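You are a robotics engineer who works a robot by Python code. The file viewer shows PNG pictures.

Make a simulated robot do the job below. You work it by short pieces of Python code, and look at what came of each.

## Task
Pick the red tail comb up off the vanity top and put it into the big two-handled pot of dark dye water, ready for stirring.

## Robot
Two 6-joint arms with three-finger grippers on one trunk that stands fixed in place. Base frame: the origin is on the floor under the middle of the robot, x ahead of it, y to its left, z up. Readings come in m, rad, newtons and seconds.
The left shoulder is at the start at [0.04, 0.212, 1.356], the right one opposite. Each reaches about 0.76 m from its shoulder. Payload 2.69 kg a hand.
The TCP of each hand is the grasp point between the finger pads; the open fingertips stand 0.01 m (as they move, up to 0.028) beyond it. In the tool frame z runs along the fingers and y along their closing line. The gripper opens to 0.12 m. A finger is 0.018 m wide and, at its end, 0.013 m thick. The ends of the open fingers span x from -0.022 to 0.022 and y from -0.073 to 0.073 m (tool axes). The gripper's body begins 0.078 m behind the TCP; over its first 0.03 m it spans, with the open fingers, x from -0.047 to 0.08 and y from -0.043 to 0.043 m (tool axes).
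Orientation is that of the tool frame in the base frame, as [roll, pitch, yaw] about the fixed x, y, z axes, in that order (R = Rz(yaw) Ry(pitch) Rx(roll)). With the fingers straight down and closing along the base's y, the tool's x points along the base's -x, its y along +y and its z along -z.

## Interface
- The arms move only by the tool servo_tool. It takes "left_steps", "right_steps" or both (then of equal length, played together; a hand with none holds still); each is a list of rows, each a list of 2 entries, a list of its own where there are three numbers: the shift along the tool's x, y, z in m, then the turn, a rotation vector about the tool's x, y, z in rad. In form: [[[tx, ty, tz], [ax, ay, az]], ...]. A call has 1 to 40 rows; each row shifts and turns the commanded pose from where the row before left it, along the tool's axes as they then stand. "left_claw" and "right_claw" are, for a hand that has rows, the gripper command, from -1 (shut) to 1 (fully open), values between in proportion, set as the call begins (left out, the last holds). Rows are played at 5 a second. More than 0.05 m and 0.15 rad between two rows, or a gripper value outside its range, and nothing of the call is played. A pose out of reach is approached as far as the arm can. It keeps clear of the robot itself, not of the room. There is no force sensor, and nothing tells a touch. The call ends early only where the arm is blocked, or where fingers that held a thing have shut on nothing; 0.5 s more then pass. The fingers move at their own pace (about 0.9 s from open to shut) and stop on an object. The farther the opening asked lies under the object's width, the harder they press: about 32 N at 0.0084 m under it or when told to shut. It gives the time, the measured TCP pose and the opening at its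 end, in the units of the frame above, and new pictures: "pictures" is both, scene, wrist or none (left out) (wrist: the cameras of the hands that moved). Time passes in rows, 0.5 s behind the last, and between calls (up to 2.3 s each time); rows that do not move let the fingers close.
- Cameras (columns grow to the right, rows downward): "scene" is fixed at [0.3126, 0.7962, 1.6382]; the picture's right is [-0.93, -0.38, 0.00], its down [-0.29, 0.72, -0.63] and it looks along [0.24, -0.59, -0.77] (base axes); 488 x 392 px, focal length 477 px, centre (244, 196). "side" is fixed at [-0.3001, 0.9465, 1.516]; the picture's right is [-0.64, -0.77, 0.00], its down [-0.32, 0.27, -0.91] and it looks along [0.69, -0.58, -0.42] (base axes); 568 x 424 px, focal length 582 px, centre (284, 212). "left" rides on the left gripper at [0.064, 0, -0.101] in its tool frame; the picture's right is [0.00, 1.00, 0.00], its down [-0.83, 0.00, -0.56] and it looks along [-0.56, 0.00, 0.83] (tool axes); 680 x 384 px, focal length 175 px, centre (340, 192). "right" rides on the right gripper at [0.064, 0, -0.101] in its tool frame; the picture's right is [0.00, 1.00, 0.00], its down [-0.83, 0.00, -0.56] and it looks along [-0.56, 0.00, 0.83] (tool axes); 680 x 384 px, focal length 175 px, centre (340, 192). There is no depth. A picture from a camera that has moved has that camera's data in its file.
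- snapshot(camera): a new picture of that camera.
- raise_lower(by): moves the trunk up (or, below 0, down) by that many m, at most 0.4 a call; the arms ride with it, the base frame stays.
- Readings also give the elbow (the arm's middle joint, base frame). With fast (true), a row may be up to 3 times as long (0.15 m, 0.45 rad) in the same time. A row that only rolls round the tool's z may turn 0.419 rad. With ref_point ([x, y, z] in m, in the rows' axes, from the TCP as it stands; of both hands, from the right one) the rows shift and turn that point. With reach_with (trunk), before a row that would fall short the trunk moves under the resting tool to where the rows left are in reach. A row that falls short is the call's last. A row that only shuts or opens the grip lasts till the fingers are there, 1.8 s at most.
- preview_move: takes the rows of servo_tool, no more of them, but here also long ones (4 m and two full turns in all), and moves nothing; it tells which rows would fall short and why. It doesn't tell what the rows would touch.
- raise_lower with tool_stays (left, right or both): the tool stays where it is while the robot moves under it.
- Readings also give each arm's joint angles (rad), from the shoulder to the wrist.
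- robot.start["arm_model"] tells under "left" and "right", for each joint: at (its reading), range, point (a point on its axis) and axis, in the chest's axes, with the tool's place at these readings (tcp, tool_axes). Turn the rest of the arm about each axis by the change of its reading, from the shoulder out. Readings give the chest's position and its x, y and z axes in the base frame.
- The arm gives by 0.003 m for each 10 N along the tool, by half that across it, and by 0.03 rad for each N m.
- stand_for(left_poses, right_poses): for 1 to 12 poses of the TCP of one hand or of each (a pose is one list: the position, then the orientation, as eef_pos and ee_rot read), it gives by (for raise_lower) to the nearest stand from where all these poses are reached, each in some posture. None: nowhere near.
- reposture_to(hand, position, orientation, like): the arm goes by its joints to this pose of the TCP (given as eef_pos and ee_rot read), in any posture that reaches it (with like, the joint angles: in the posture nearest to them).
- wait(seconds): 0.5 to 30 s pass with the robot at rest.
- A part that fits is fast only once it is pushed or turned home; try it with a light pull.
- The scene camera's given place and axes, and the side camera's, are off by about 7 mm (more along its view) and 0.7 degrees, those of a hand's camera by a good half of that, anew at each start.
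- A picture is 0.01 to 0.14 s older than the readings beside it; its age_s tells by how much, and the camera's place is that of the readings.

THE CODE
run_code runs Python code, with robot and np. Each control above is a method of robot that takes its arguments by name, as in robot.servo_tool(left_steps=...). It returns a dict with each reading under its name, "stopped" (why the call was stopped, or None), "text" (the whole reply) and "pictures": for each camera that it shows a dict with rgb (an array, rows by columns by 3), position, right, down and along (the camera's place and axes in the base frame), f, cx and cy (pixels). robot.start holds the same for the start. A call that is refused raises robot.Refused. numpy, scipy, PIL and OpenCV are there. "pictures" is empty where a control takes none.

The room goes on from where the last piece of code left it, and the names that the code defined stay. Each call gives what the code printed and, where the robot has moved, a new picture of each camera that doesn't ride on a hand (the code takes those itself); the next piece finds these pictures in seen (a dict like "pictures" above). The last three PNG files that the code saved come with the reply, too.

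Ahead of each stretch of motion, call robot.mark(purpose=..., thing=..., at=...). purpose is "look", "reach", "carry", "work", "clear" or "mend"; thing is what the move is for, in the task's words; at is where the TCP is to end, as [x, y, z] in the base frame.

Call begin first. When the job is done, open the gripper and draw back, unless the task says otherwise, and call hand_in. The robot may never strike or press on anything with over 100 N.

Request:
begin()

```text
The code runs in /workdir/runs/start0.
t: 0.0
left_eef_pos: [0.3321, 0.4081, 1.2264]
left_ee_rot: [3.14, 0.0, -3.141]
left_width: 0.1199
left_joint angles: [-0.227, 2.238, 0.0, 1.873, 2.157, -1.166, 0.257]
left_elbow: [0.1071, 0.4409, 1.528]
right_eef_pos: [0.5525, -0.2128, 1.136]
right_ee_rot: [3.141, 0.0, 3.141]
right_width: 0.1201
right_joint angles: [1.216, 0.0, 0.0, 0.794, 0.0, -2.011, 0.0]
right_elbow: [0.3266, -0.2098, 1.2824]
trunk travel left (down, up): [-0.483, 0.014]
chest position: [-0.0008, 0.0007, 1.3567]
chest axes: [[1.0, 0.0, -0.0002], [0.0, 1.0, -0.0002], [0.0002, 0.0002, 1.0]]
at 0 s; pictures: scene, side
```

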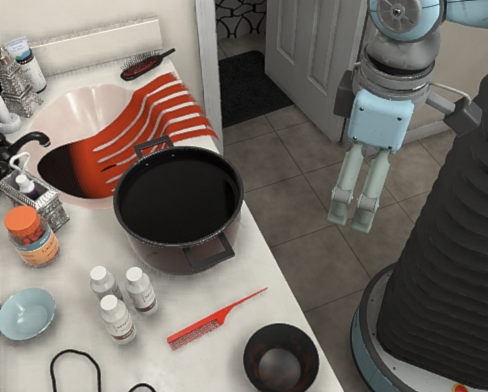

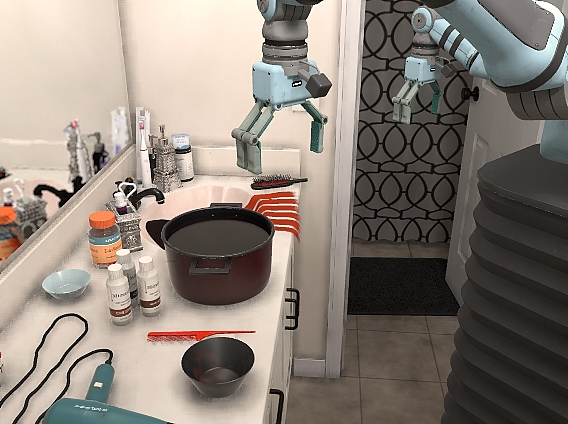

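```python
from PIL import Image
print(robot.start.keys())
S={c:robot.snapshot(camera=c)['pictures'][c] for c in ['scene','side','left','right']}
for c in S:
    p=S[c]; print(c,{k:v for k,v in p.items() if k!='rgb'})
def sv(p,name,box=None,s=3):
    im=Image.fromarray(np.asarray(p['rgb']).astype(np.uint8))
    if box: im=im.crop(box)
    im.resize((int(im.width*s),int(im.height*s)),Image.BICUBIC).save(name)
sv(S['scene'],'a.png',s=3); sv(S['side'],'b.png',s=3); sv(S['left'],'c.png',s=2)
print(robot.start['arm_model'])
```

```text
dict_keys(['stopped', 'text', 't', 'left_eef_pos', 'left_ee_rot', 'left_width', 'left_joint angles', 'left_elbow', 'right_eef_pos', 'right_ee_rot', 'right_width', 'right_joint angles', 'right_elbow', 'trunk travel left (down, up)', 'chest position', 'chest axes', 'pictures', 'arm_model'])
scene {'position': array([0.3126, 0.7962, 1.6382]), 'right': array([-0.925 , -0.3798,  0.    ]), 'down': array([-0.2942,  0.7165, -0.6325]), 'along': array([ 0.2403, -0.5851, -0.7745]), 'f': 477.4, 'cx': 244.0, 'cy': 196.0, 'age_s': 0.019}
side {'position': array([-0.3001,  0.9465,  1.516 ]), 'right': array([-0.6432, -0.7657,  0.    ]), 'down': array([-0.3225,  0.2708, -0.907 ]), 'along': array([ 0.6945, -0.5834, -0.4211]), 'f': 582.5, 'cx': 284.0, 'cy': 212.0, 'age_s': 0.017}
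left {'position': array([0.2674, 0.4075, 1.3272]), 'right': array([4.6e-03, 1.0e+00, 9.0e-04]), 'down': array([ 0.8313, -0.0043,  0.5558]), 'along': array([ 0.5558, -0.0018, -0.8313]), 'f': 174.9, 'cx': 340.0, 'cy': 192.0, 'age_s': 0.032}
right {'position': array([ 0.4883, -0.212 ,  1.2372]), 'right': array([-0.0051,  1.    , -0.    ]), 'down': array([0.8313, 0.0042, 0.5558]), 'along': array([ 0.5558,  0.0029, -0.8313]), 'f': 174.9, 'cx': 340.0, 'cy': 192.0, 'age_s': 0.026}
{'left': {'at': [-0.22602, 2.23681, 0.0, 1.87309, 2.15653, -1.16658, 0.25726], 'range': [[-1.15192, 2.96706], [-0.40143, 2.56563], [0.0, 0.0], [0.03491, 2.51327], [-2.86234, 2.86234], [-2.00713, 2.00713], [-3.00197, 3.00197]], 'point': [[0.0397, 0.1472, 0.0001], [0.0397, 0.2118, 0.0001], [0.0519, 0.281, 0.0531], [0.1073, 0.4423, 0.1705], [0.187, 0.4452, 0.1545], [0.3314, 0.4072, 0.0907], [0.3314, 0.4072, 0.0357]], 'axis': [[0.0, -1.0, -0.0002], [0.9746, 0.0, -0.2239], [0.0, 0.0, 0.0], [-0.1761, 0.618, -0.7662], [-0.8892, 0.2339, 0.3931], [-0.2545, -0.9671, -0.0002], [-0.0002, -0.0001, 1.0]], 'slides': [False, False, False, False, False, False, False], 'tcp': [0.3315, 0.4072, -0.1297], 'tool_axes': [[-1.0, 0.0, -0.0002], [0.0, 1.0, 0.0001], [0.0002, 0.0001, -1.0]]}, 'right': {'at': [1.21615, 0.0, 0.0, 0.79343, -0.00017, -2.0101, -0.00035], 'range': [[-1.15192, 2.96706], [-0.40143, 2.56563], [0.0, 0.0], [0.03491, 2.51327], [-2.86234, 2.86234], [-2.00713, 2.00713], [-3.00197, 3.00197]], 'point': [[0.0397, -0.1476, 0.0001], [0.0397, -0.2123, 0.0001], [0.1222, -0.2123, -0.0305], [0.3243, -0.2123, -0.0757], [0.4052, -0.2123, -0.0683], [0.5523, -0.2123, 0.0007], [0.5523, -0.2123, -0.0543]], 'axis': [[0.0, -1.0, -0.0002], [-0.3472, 0.0002, -0.9378], [0.0, 0.0, 0.0], [0.0, -1.0, -0.0002], [0.9053, 0.0, 0.4249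], [-0.0001, -1.0, 0.0001], [-0.0004, -0.0001, -1.0]], 'slides': [False, False, False, False, False, False, False], 'tcp': [0.5522, -0.2123, -0.2197], 'tool_axes': [[-1.0, -0.0003, 0.0004], [-0.0003, 1.0, -0.0001], [-0.0004, -0.0001, -1.0]]}}
at 0 s; pictures: a.png, b.png, c.png
```

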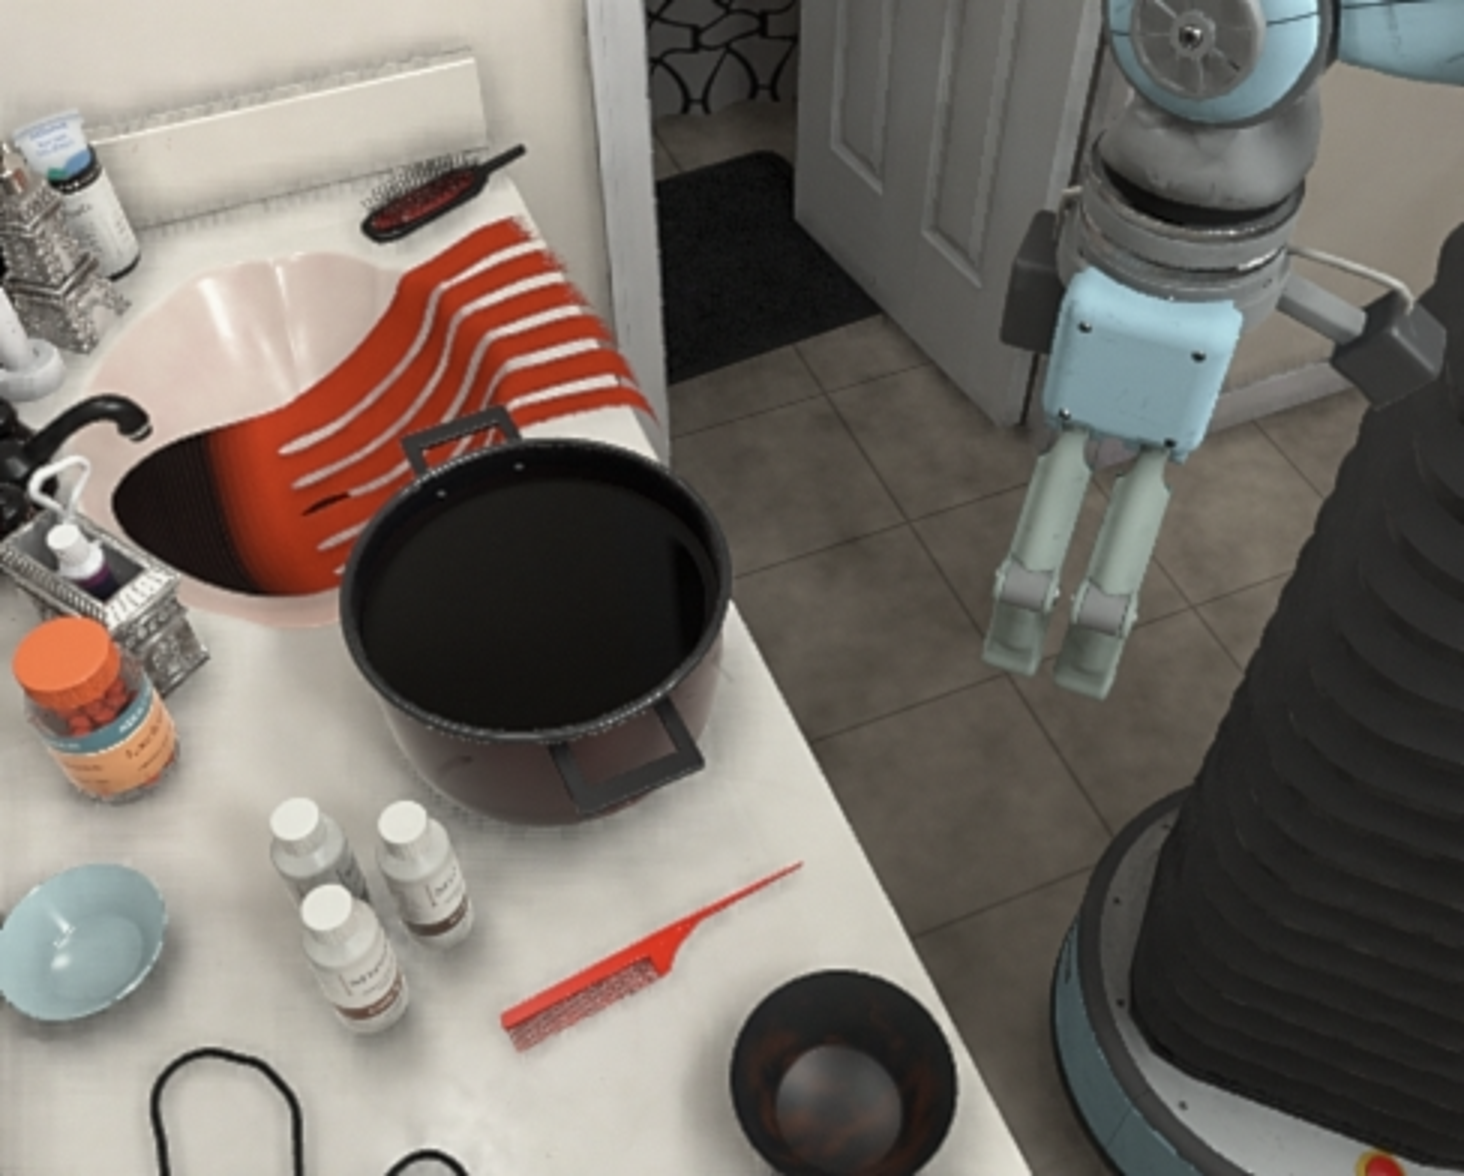

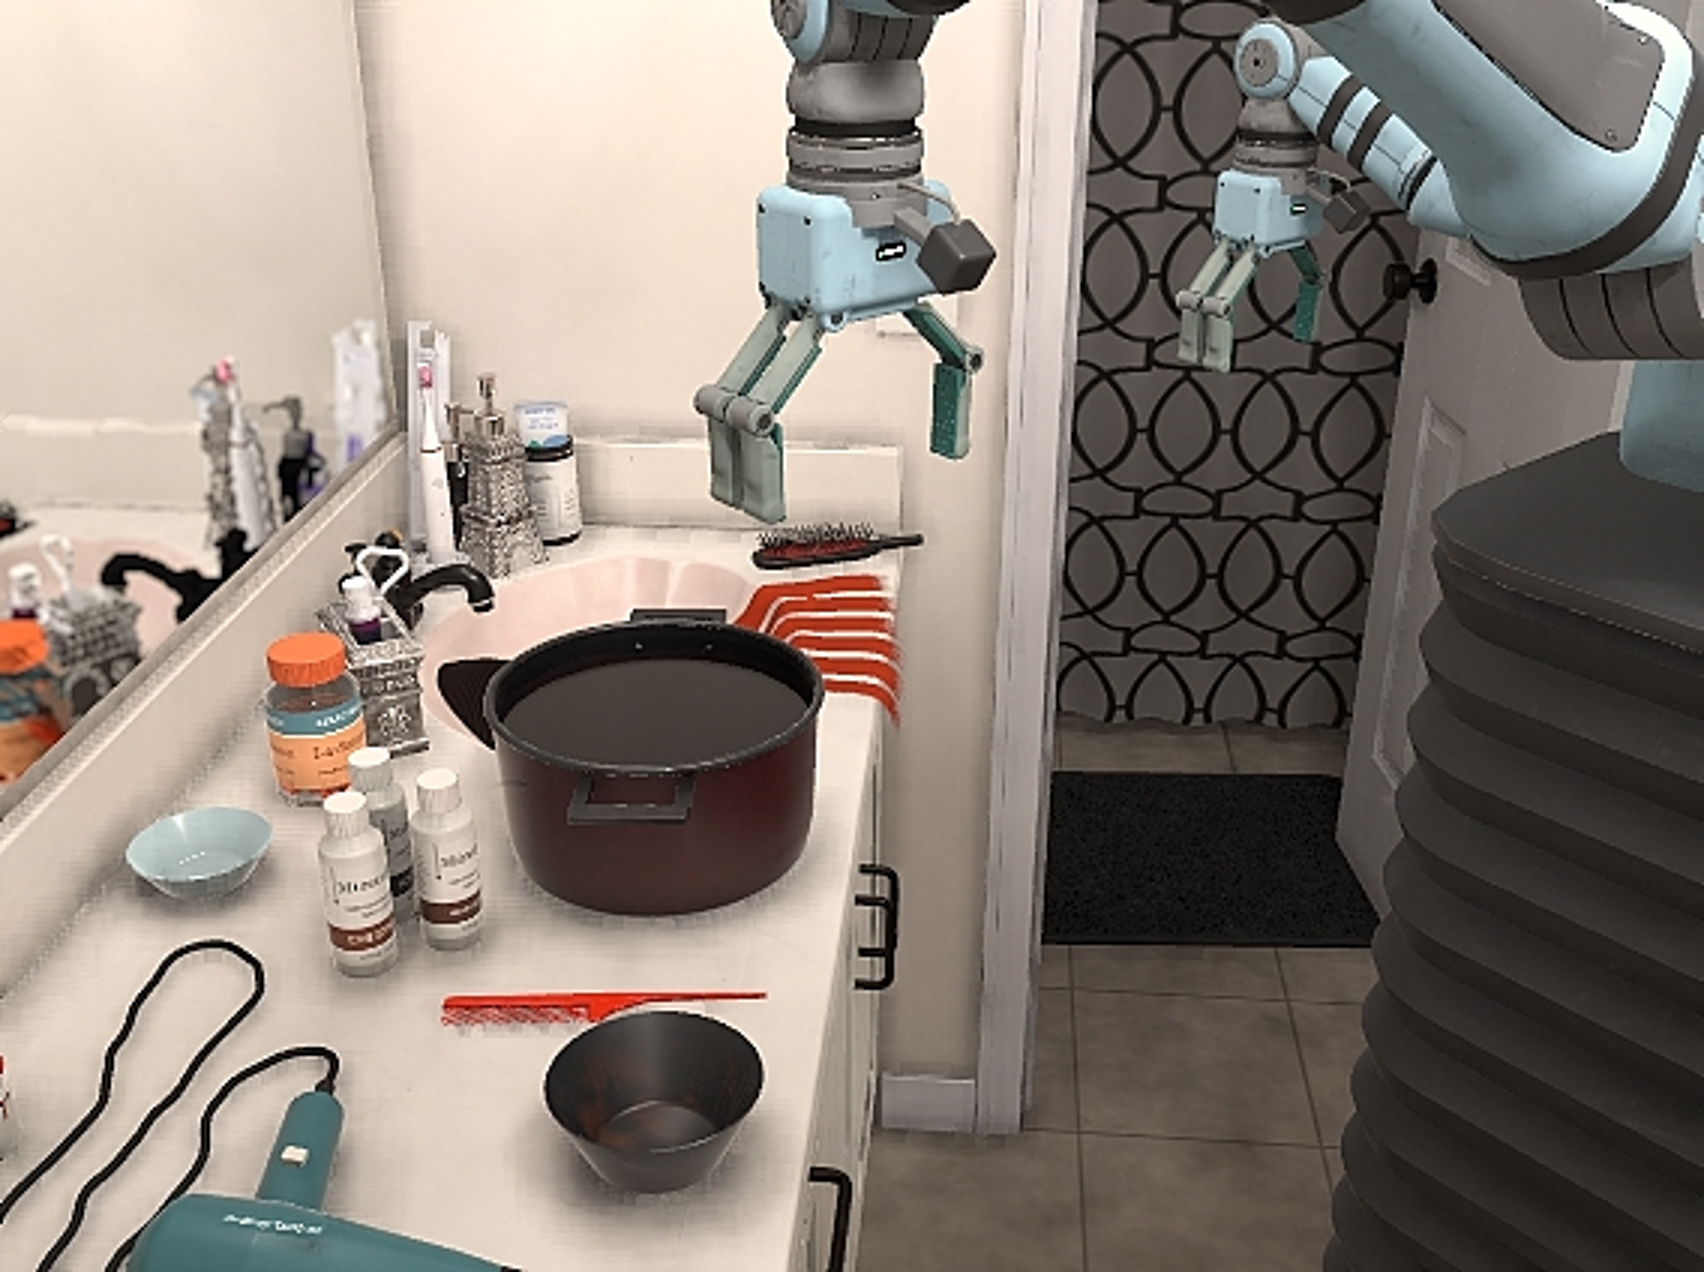

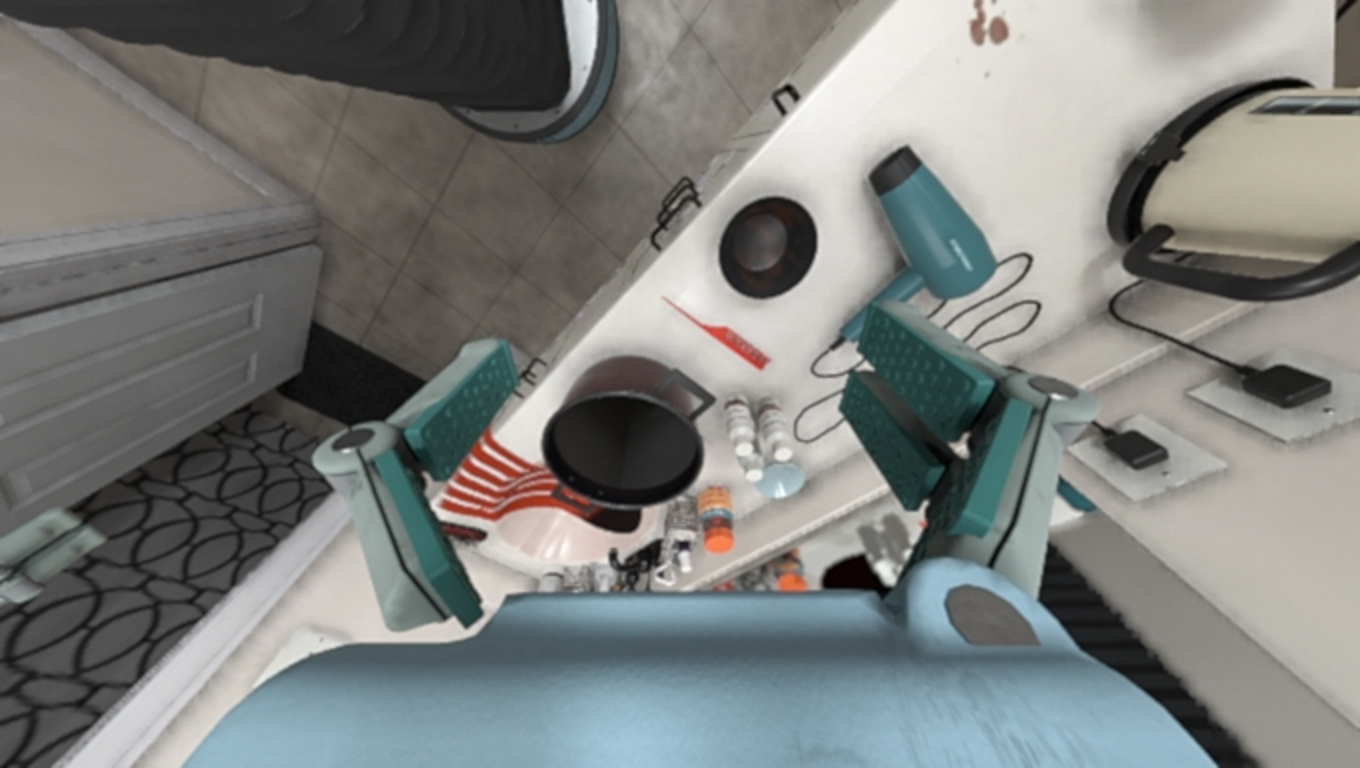

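```python
sv(S['scene'],'a.png',(155,275,285,365),10); sv(S['side'],'b.png',(135,310,275,360),10); sv(S['left'],'c.png',(320,135,400,195),14)
```

```text
at 0 s; pictures: a.png, b.png, c.png
```

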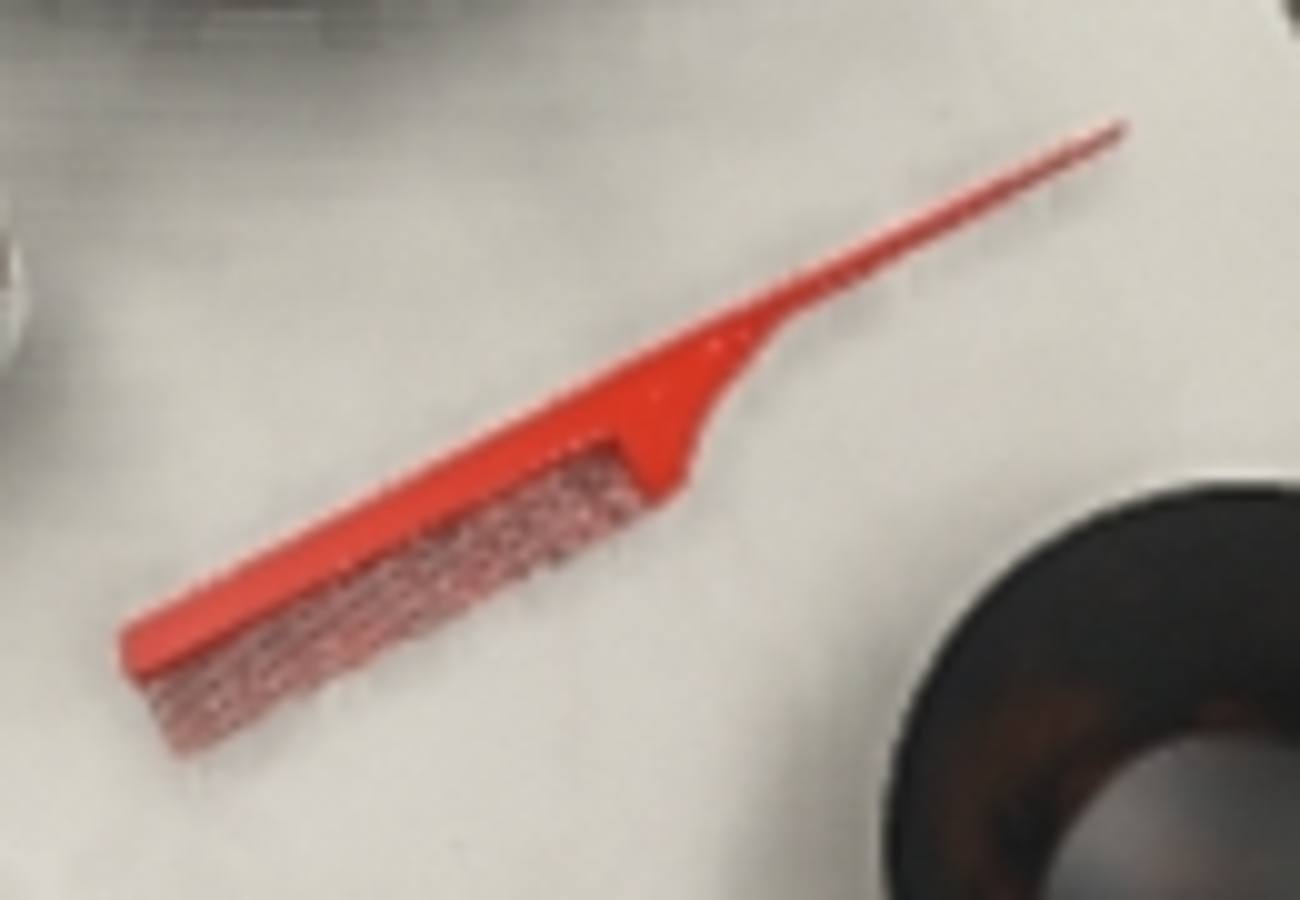

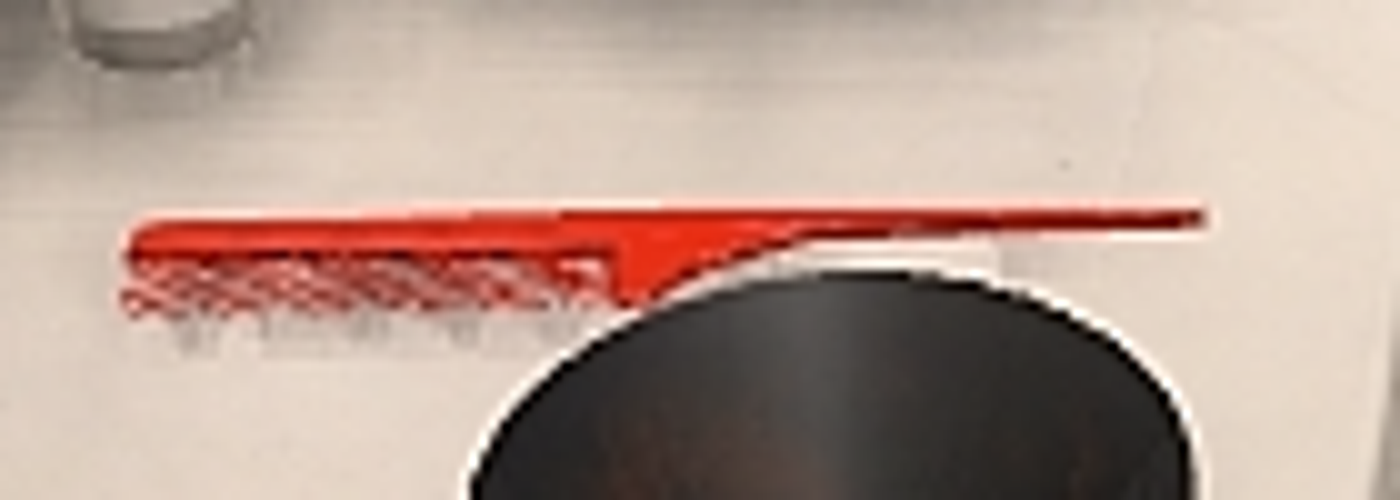

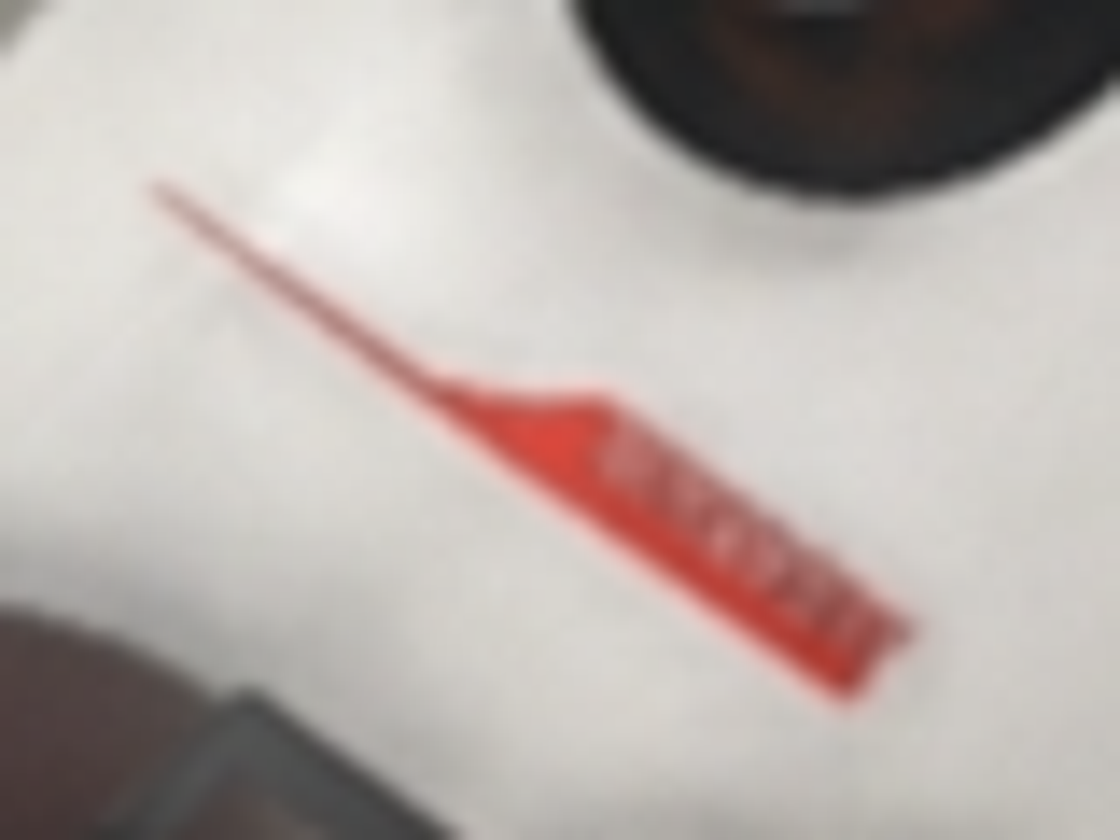

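```python
np.set_printoptions(precision=4,suppress=True)
def ray(p,uv):
    d=np.array(p['along'])+np.array(p['right'])*(uv[0]-p['cx'])/p['f']+np.array(p['down'])*(uv[1]-p['cy'])/p['f']
    return np.array(p['position']),d/np.linalg.norm(d)
def proj(p,X):
    d=np.asarray(X)-p['position']; z=d@p['along']
    return np.stack([p['cx']+p['f']*(d@p['right'])/z,p['cy']+p['f']*(d@p['down'])/z],-1)
def tri(obs):
    A=np.zeros((3,3));b=np.zeros(3)
    for p,uv in obs:
        o,d=ray(p,uv);M=np.eye(3)-np.outer(d,d);A+=M;b+=M@o
    X=np.linalg.solve(A,b)
    return X,[ (proj(p,X)-uv).round(1) for p,uv in obs]
def onz(p,uv,z):
    o,d=ray(p,uv);return o+d*(z-o[2])/d[2]
sc=lambda x,y:(155+x/10,275+y/10); sd=lambda x,y:(135+x/10,310+y/10); lf=lambda x,y:(320+x/14,135+y/14)
F={'tip':[sc(1128,124),sd(1208,217),lf(148,183)],
'spine_end':[sc(116,635),sd(135,224),lf(850,710)],
'teeth_end':[sc(182,760),sd(122,314),lf(918,630)],
'shoulder':[sc(675,495),sd(640,305),lf(605,393)],
'cap1':[(403/3,822/3),(437/3,778/3),(743/2,450/2)],
'cap2':[(325/3,907/3),(345/3,802/3),(784/2,454/2)],
'cap3':[(294/3,818/3),(370/3,757/3),(754/2,474/2)],
'orange':[(62/3,655/3),(306/3,648/3),(719/2,544/2)],
'h1':[(703/3,765/3),(687/3,818/3),(675/2,369/2)],
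'h2':[(579/3,810/3),(568/3,818/3),(715/2,399/2)],
}
for k,v in F.items():
    print(k,*tri([(S[c],uv) for c,uv in zip(['scene','side','left'],v)]), tri([(S[c],uv) for c,uv in zip(['scene','side'],v)])[0])
sv(S['scene'],'a.png',(100,125,260,285),8); sv(S['side'],'b.png',(150,190,290,315),9); sv(S['left'],'c.png',(260,170,370,270),11)
```

```text
tip [0.4421 0.3827 0.8317] [array([-4.,  2.]), array([ 4.7, -2.1]), array([ 1. , -0.8])] [0.4376 0.3883 0.8378]
spine_end [0.571  0.5442 0.8327] [array([-4.7,  2.4]), array([ 5.2, -1.6]), array([ 0.8, -0.7])] [0.5651 0.5484 0.839 ]
teeth_end [0.5509 0.5583 0.8296] [array([-4.7,  2.2]), array([ 5.1, -1.5]), array([ 0.9, -0.7])] [0.5449 0.5625 0.8363]
shoulder [0.4914 0.4812 0.829 ] [array([-4.1,  2. ]), array([ 4.8, -1.6]), array([ 0.9, -0.6])] [0.4865 0.486  0.8354]
cap1 [0.6354 0.5031 0.9503] [array([-4.7,  1.5]), array([ 5.1, -0.9]), array([ 1.3, -0.6])] [0.6271 0.5096 0.9582]
cap2 [0.6453 0.5639 0.9504] [array([-4.3,  2.5]), array([ 4.8, -0.9]), array([ 0.8, -0.2])] [0.64   0.5674 0.9557]
cap3 [0.6902 0.5245 0.9499] [array([-4.1,  2.4]), array([ 4.8, -0.7]), array([0.8, 0. ])] [0.6841 0.5289 0.9562]
orange [0.8836 0.4815 0.9474] [array([-4.5,  1.9]), array([ 4.8, -0.5]), array([ 0.8, -0. ])] [0.8723 0.4882 0.9561]
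h1 [0.4978 0.4035 0.9454] [array([-3.4,  1.2]), array([ 3.9, -1.4]), array([ 1.2, -0.6])] [0.4932 0.409  0.9507]
h2 [0.5503 0.457  0.9418] [array([-3.7,  2.6]), array([ 5. , -1.3]), array([1. , 0.1])] [0.5461 0.4618 0.9475]
at 0 s; pictures: a.png, b.png, c.png
```

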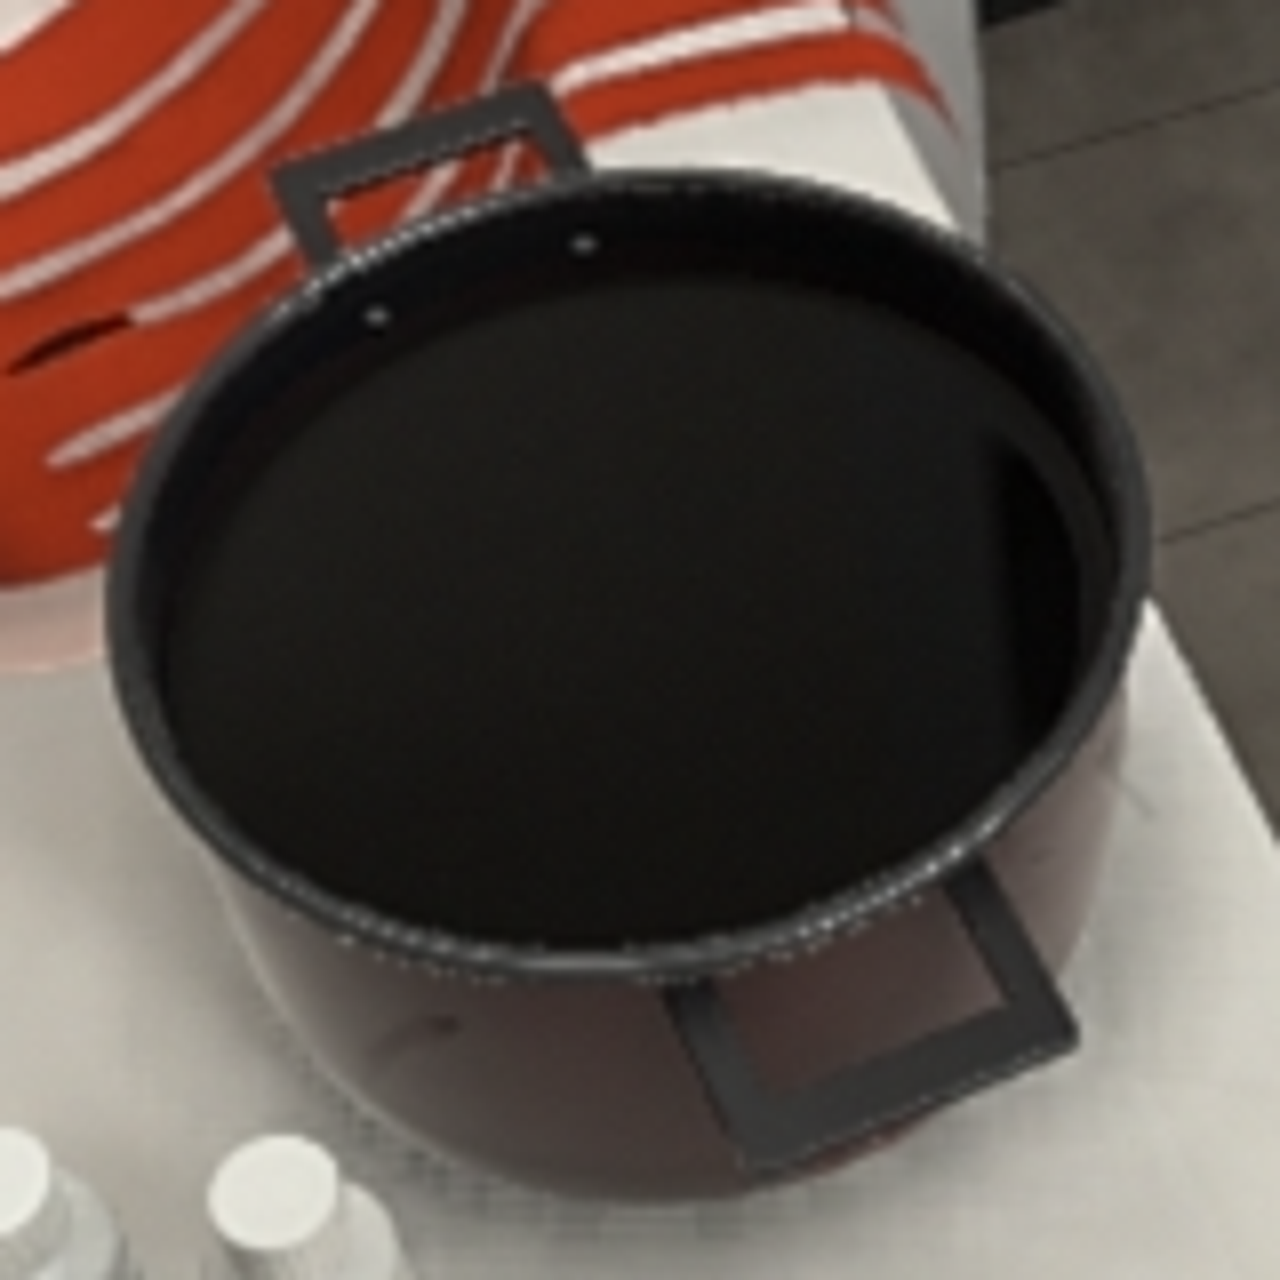

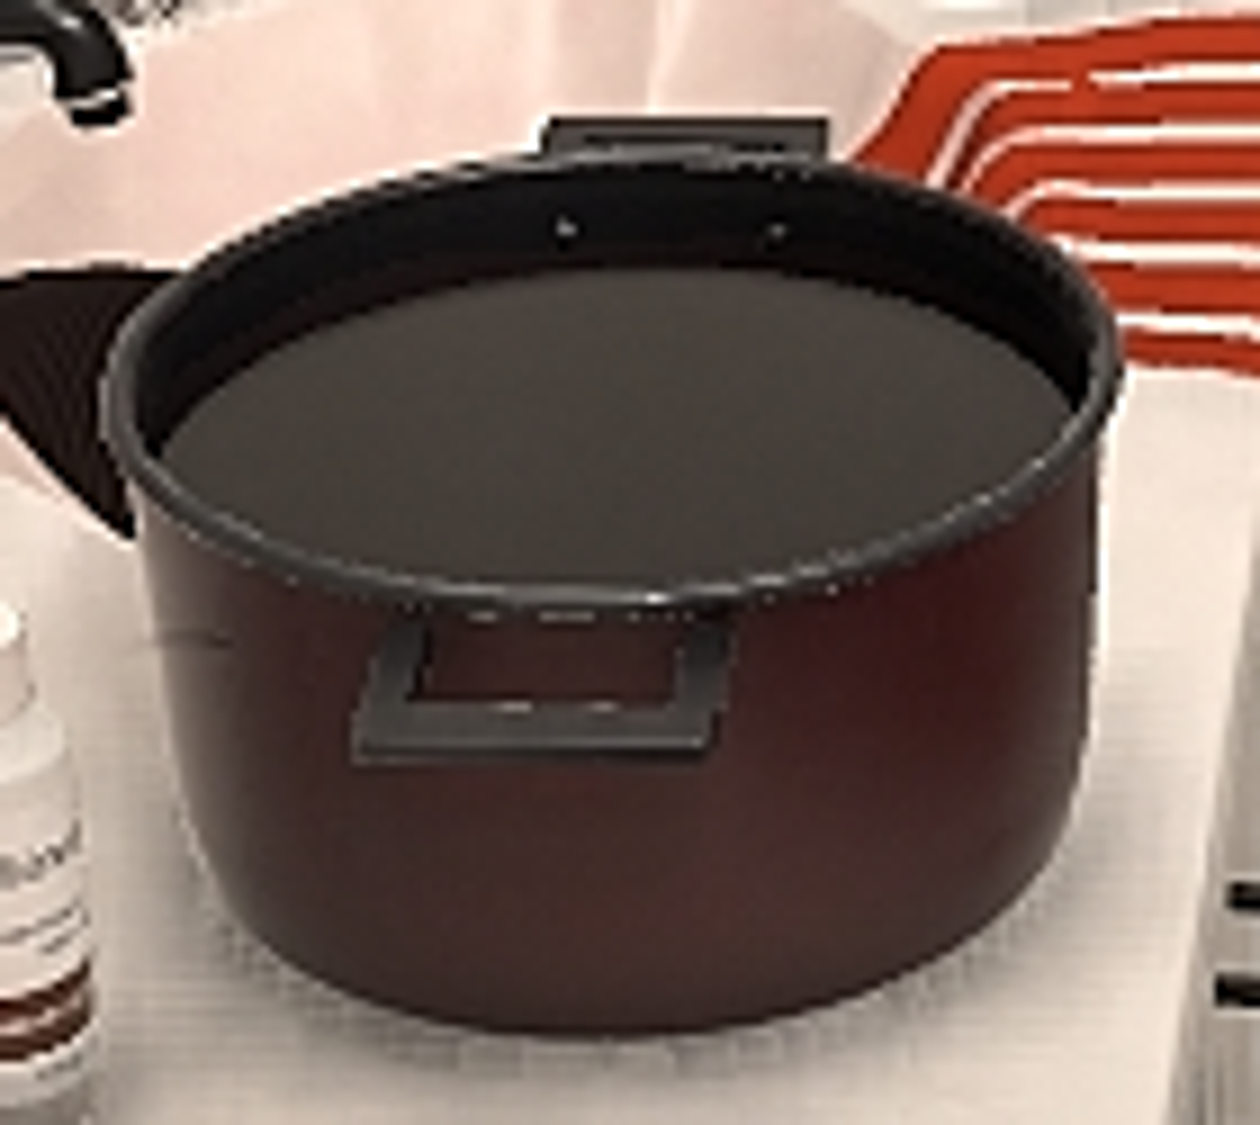

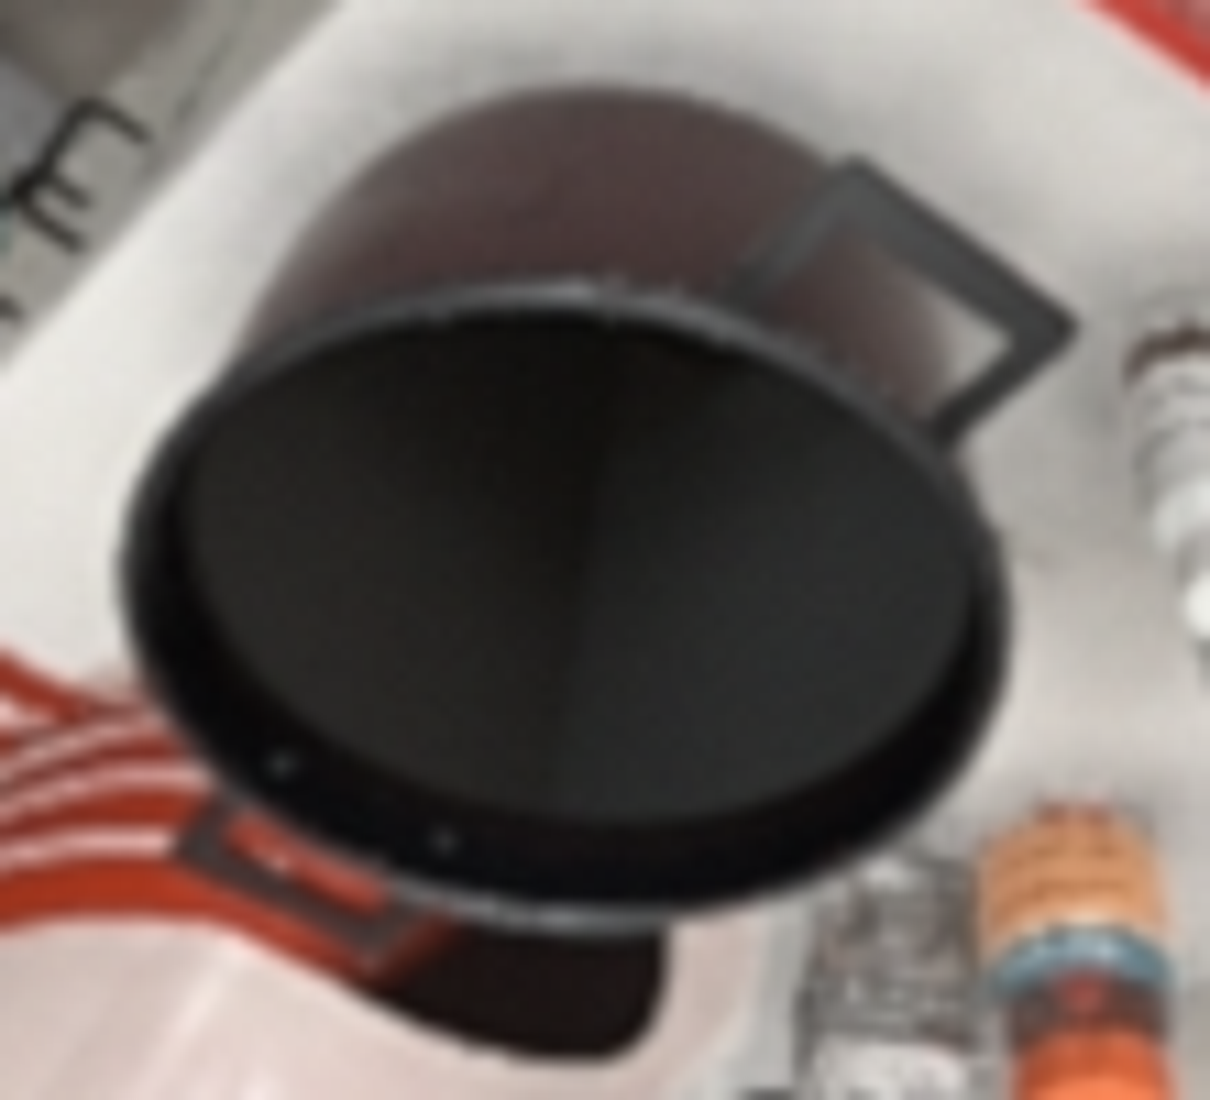

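```python
from scipy.spatial.transform import Rotation as Rot
from PIL import ImageDraw
st=robot.start
def pose(r,h='left'): return np.array(r[h+'_eef_pos']),Rot.from_euler('xyz',r[h+'_ee_rot']).as_matrix()
def ov(p,name,pts,box=None,s=3,lines=()):
    im=Image.fromarray(np.asarray(p['rgb']).astype(np.uint8))
    if box is None: box=(0,0,im.width,im.height)
    im=im.crop(box); im=im.resize((int(im.width*s),int(im.height*s)),Image.BICUBIC); d=ImageDraw.Draw(im)
    for X in pts:
        u=(proj(p,X)-box[:2])*s; d.ellipse([u[0]-3,u[1]-3,u[0]+3,u[1]+3],fill=(255,255,0),outline=(0,0,255))
    for L in lines:
        u=(proj(p,np.array(L))-box[:2])*s; d.line([tuple(a) for a in u],fill=(0,255,0))
    im.save(name)
tips=np.array([[x,y,.01] for x in(-.022,-.004,.004,.022) for y in (.06,.073)]+[[x,y,.01] for x in(-.009,.009) for y in (-.06,-.073)])
P=[]
for h in('left','right'):
    p,R=pose(st,h); P+=list(p+tips@R.T)
ov(S['scene'],'a.png',P,(310,170,400,250),12); ov(S['side'],'b.png',P,(220,80,450,190),7); sv(S['right'],'c.png',s=2)
```

```text
at 0 s; pictures: a.png, b.png, c.png
```

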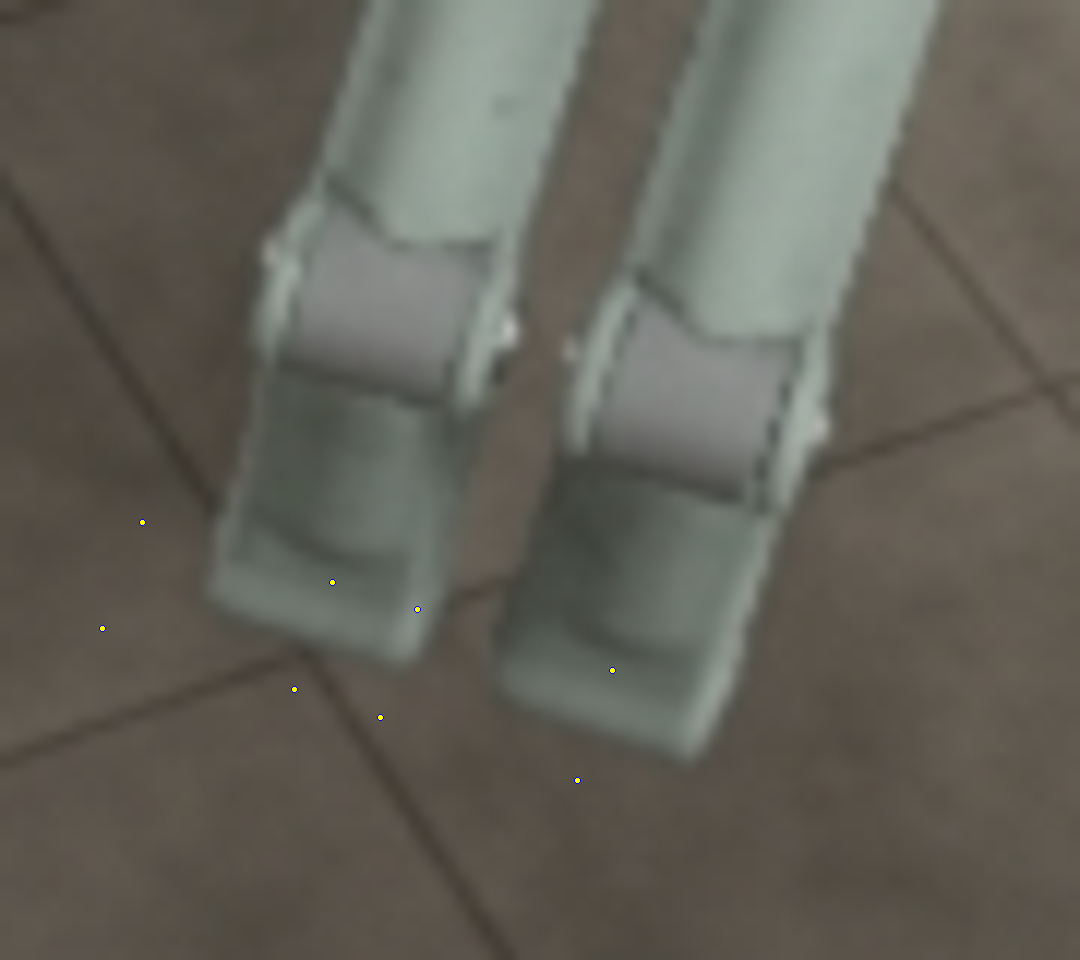

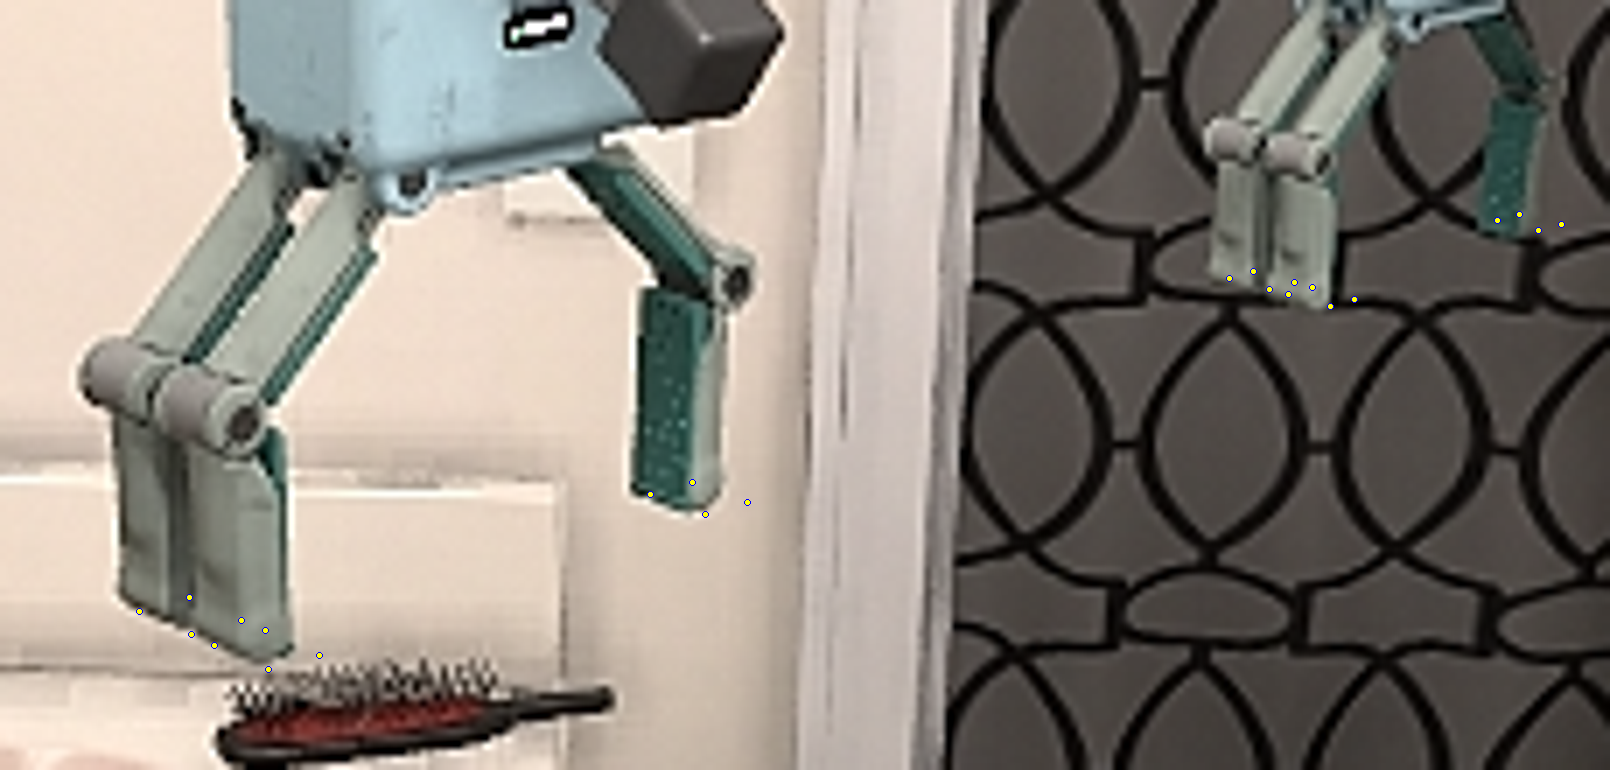

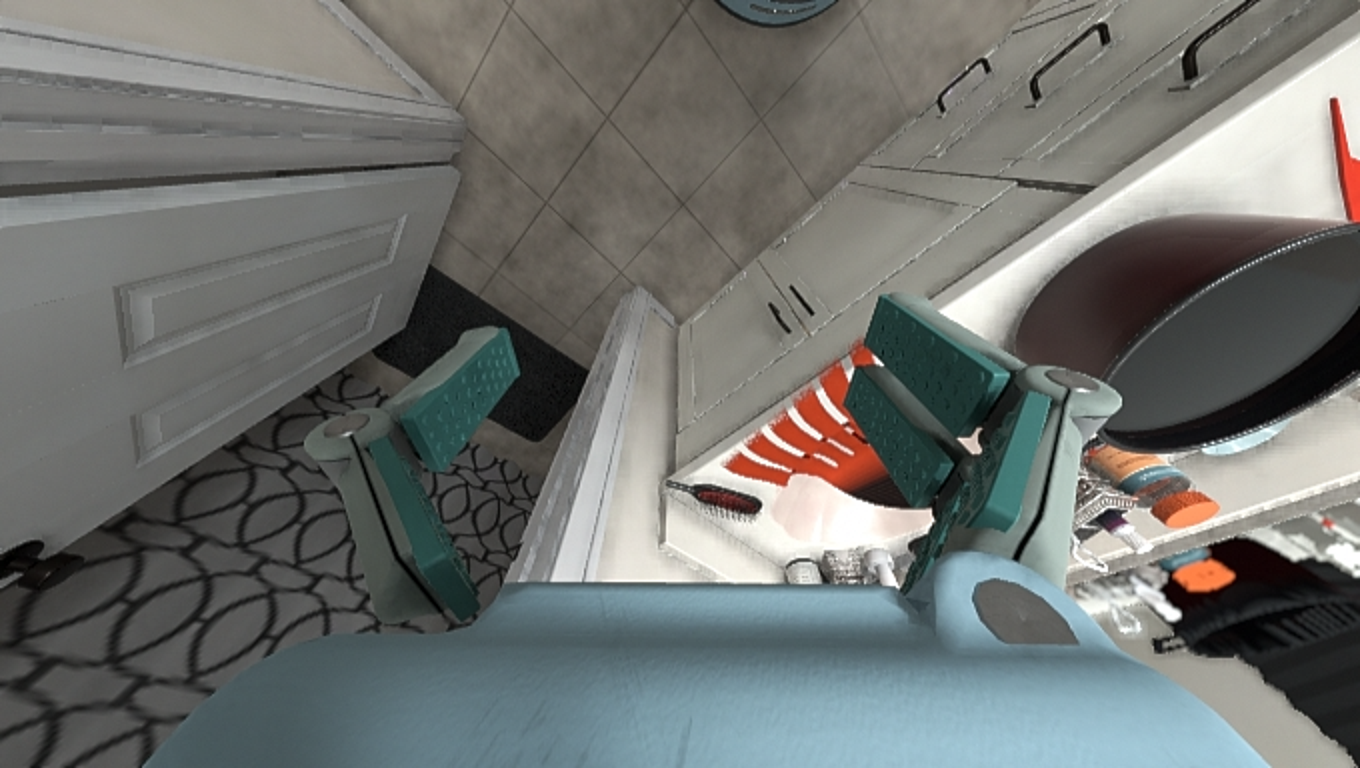

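```python
p,R=pose(st,'left'); ov(S['left'],'a.png',p+tips@R.T,(190,135,510,265),5)
p,R=pose(st,'right'); ov(S['right'],'b.png',p+tips@R.T,(190,135,510,265),5)
sv(S['right'],'c.png',(490,35,680,280),5)
```

```text
at 0 s; pictures: a.png, b.png, c.png
```

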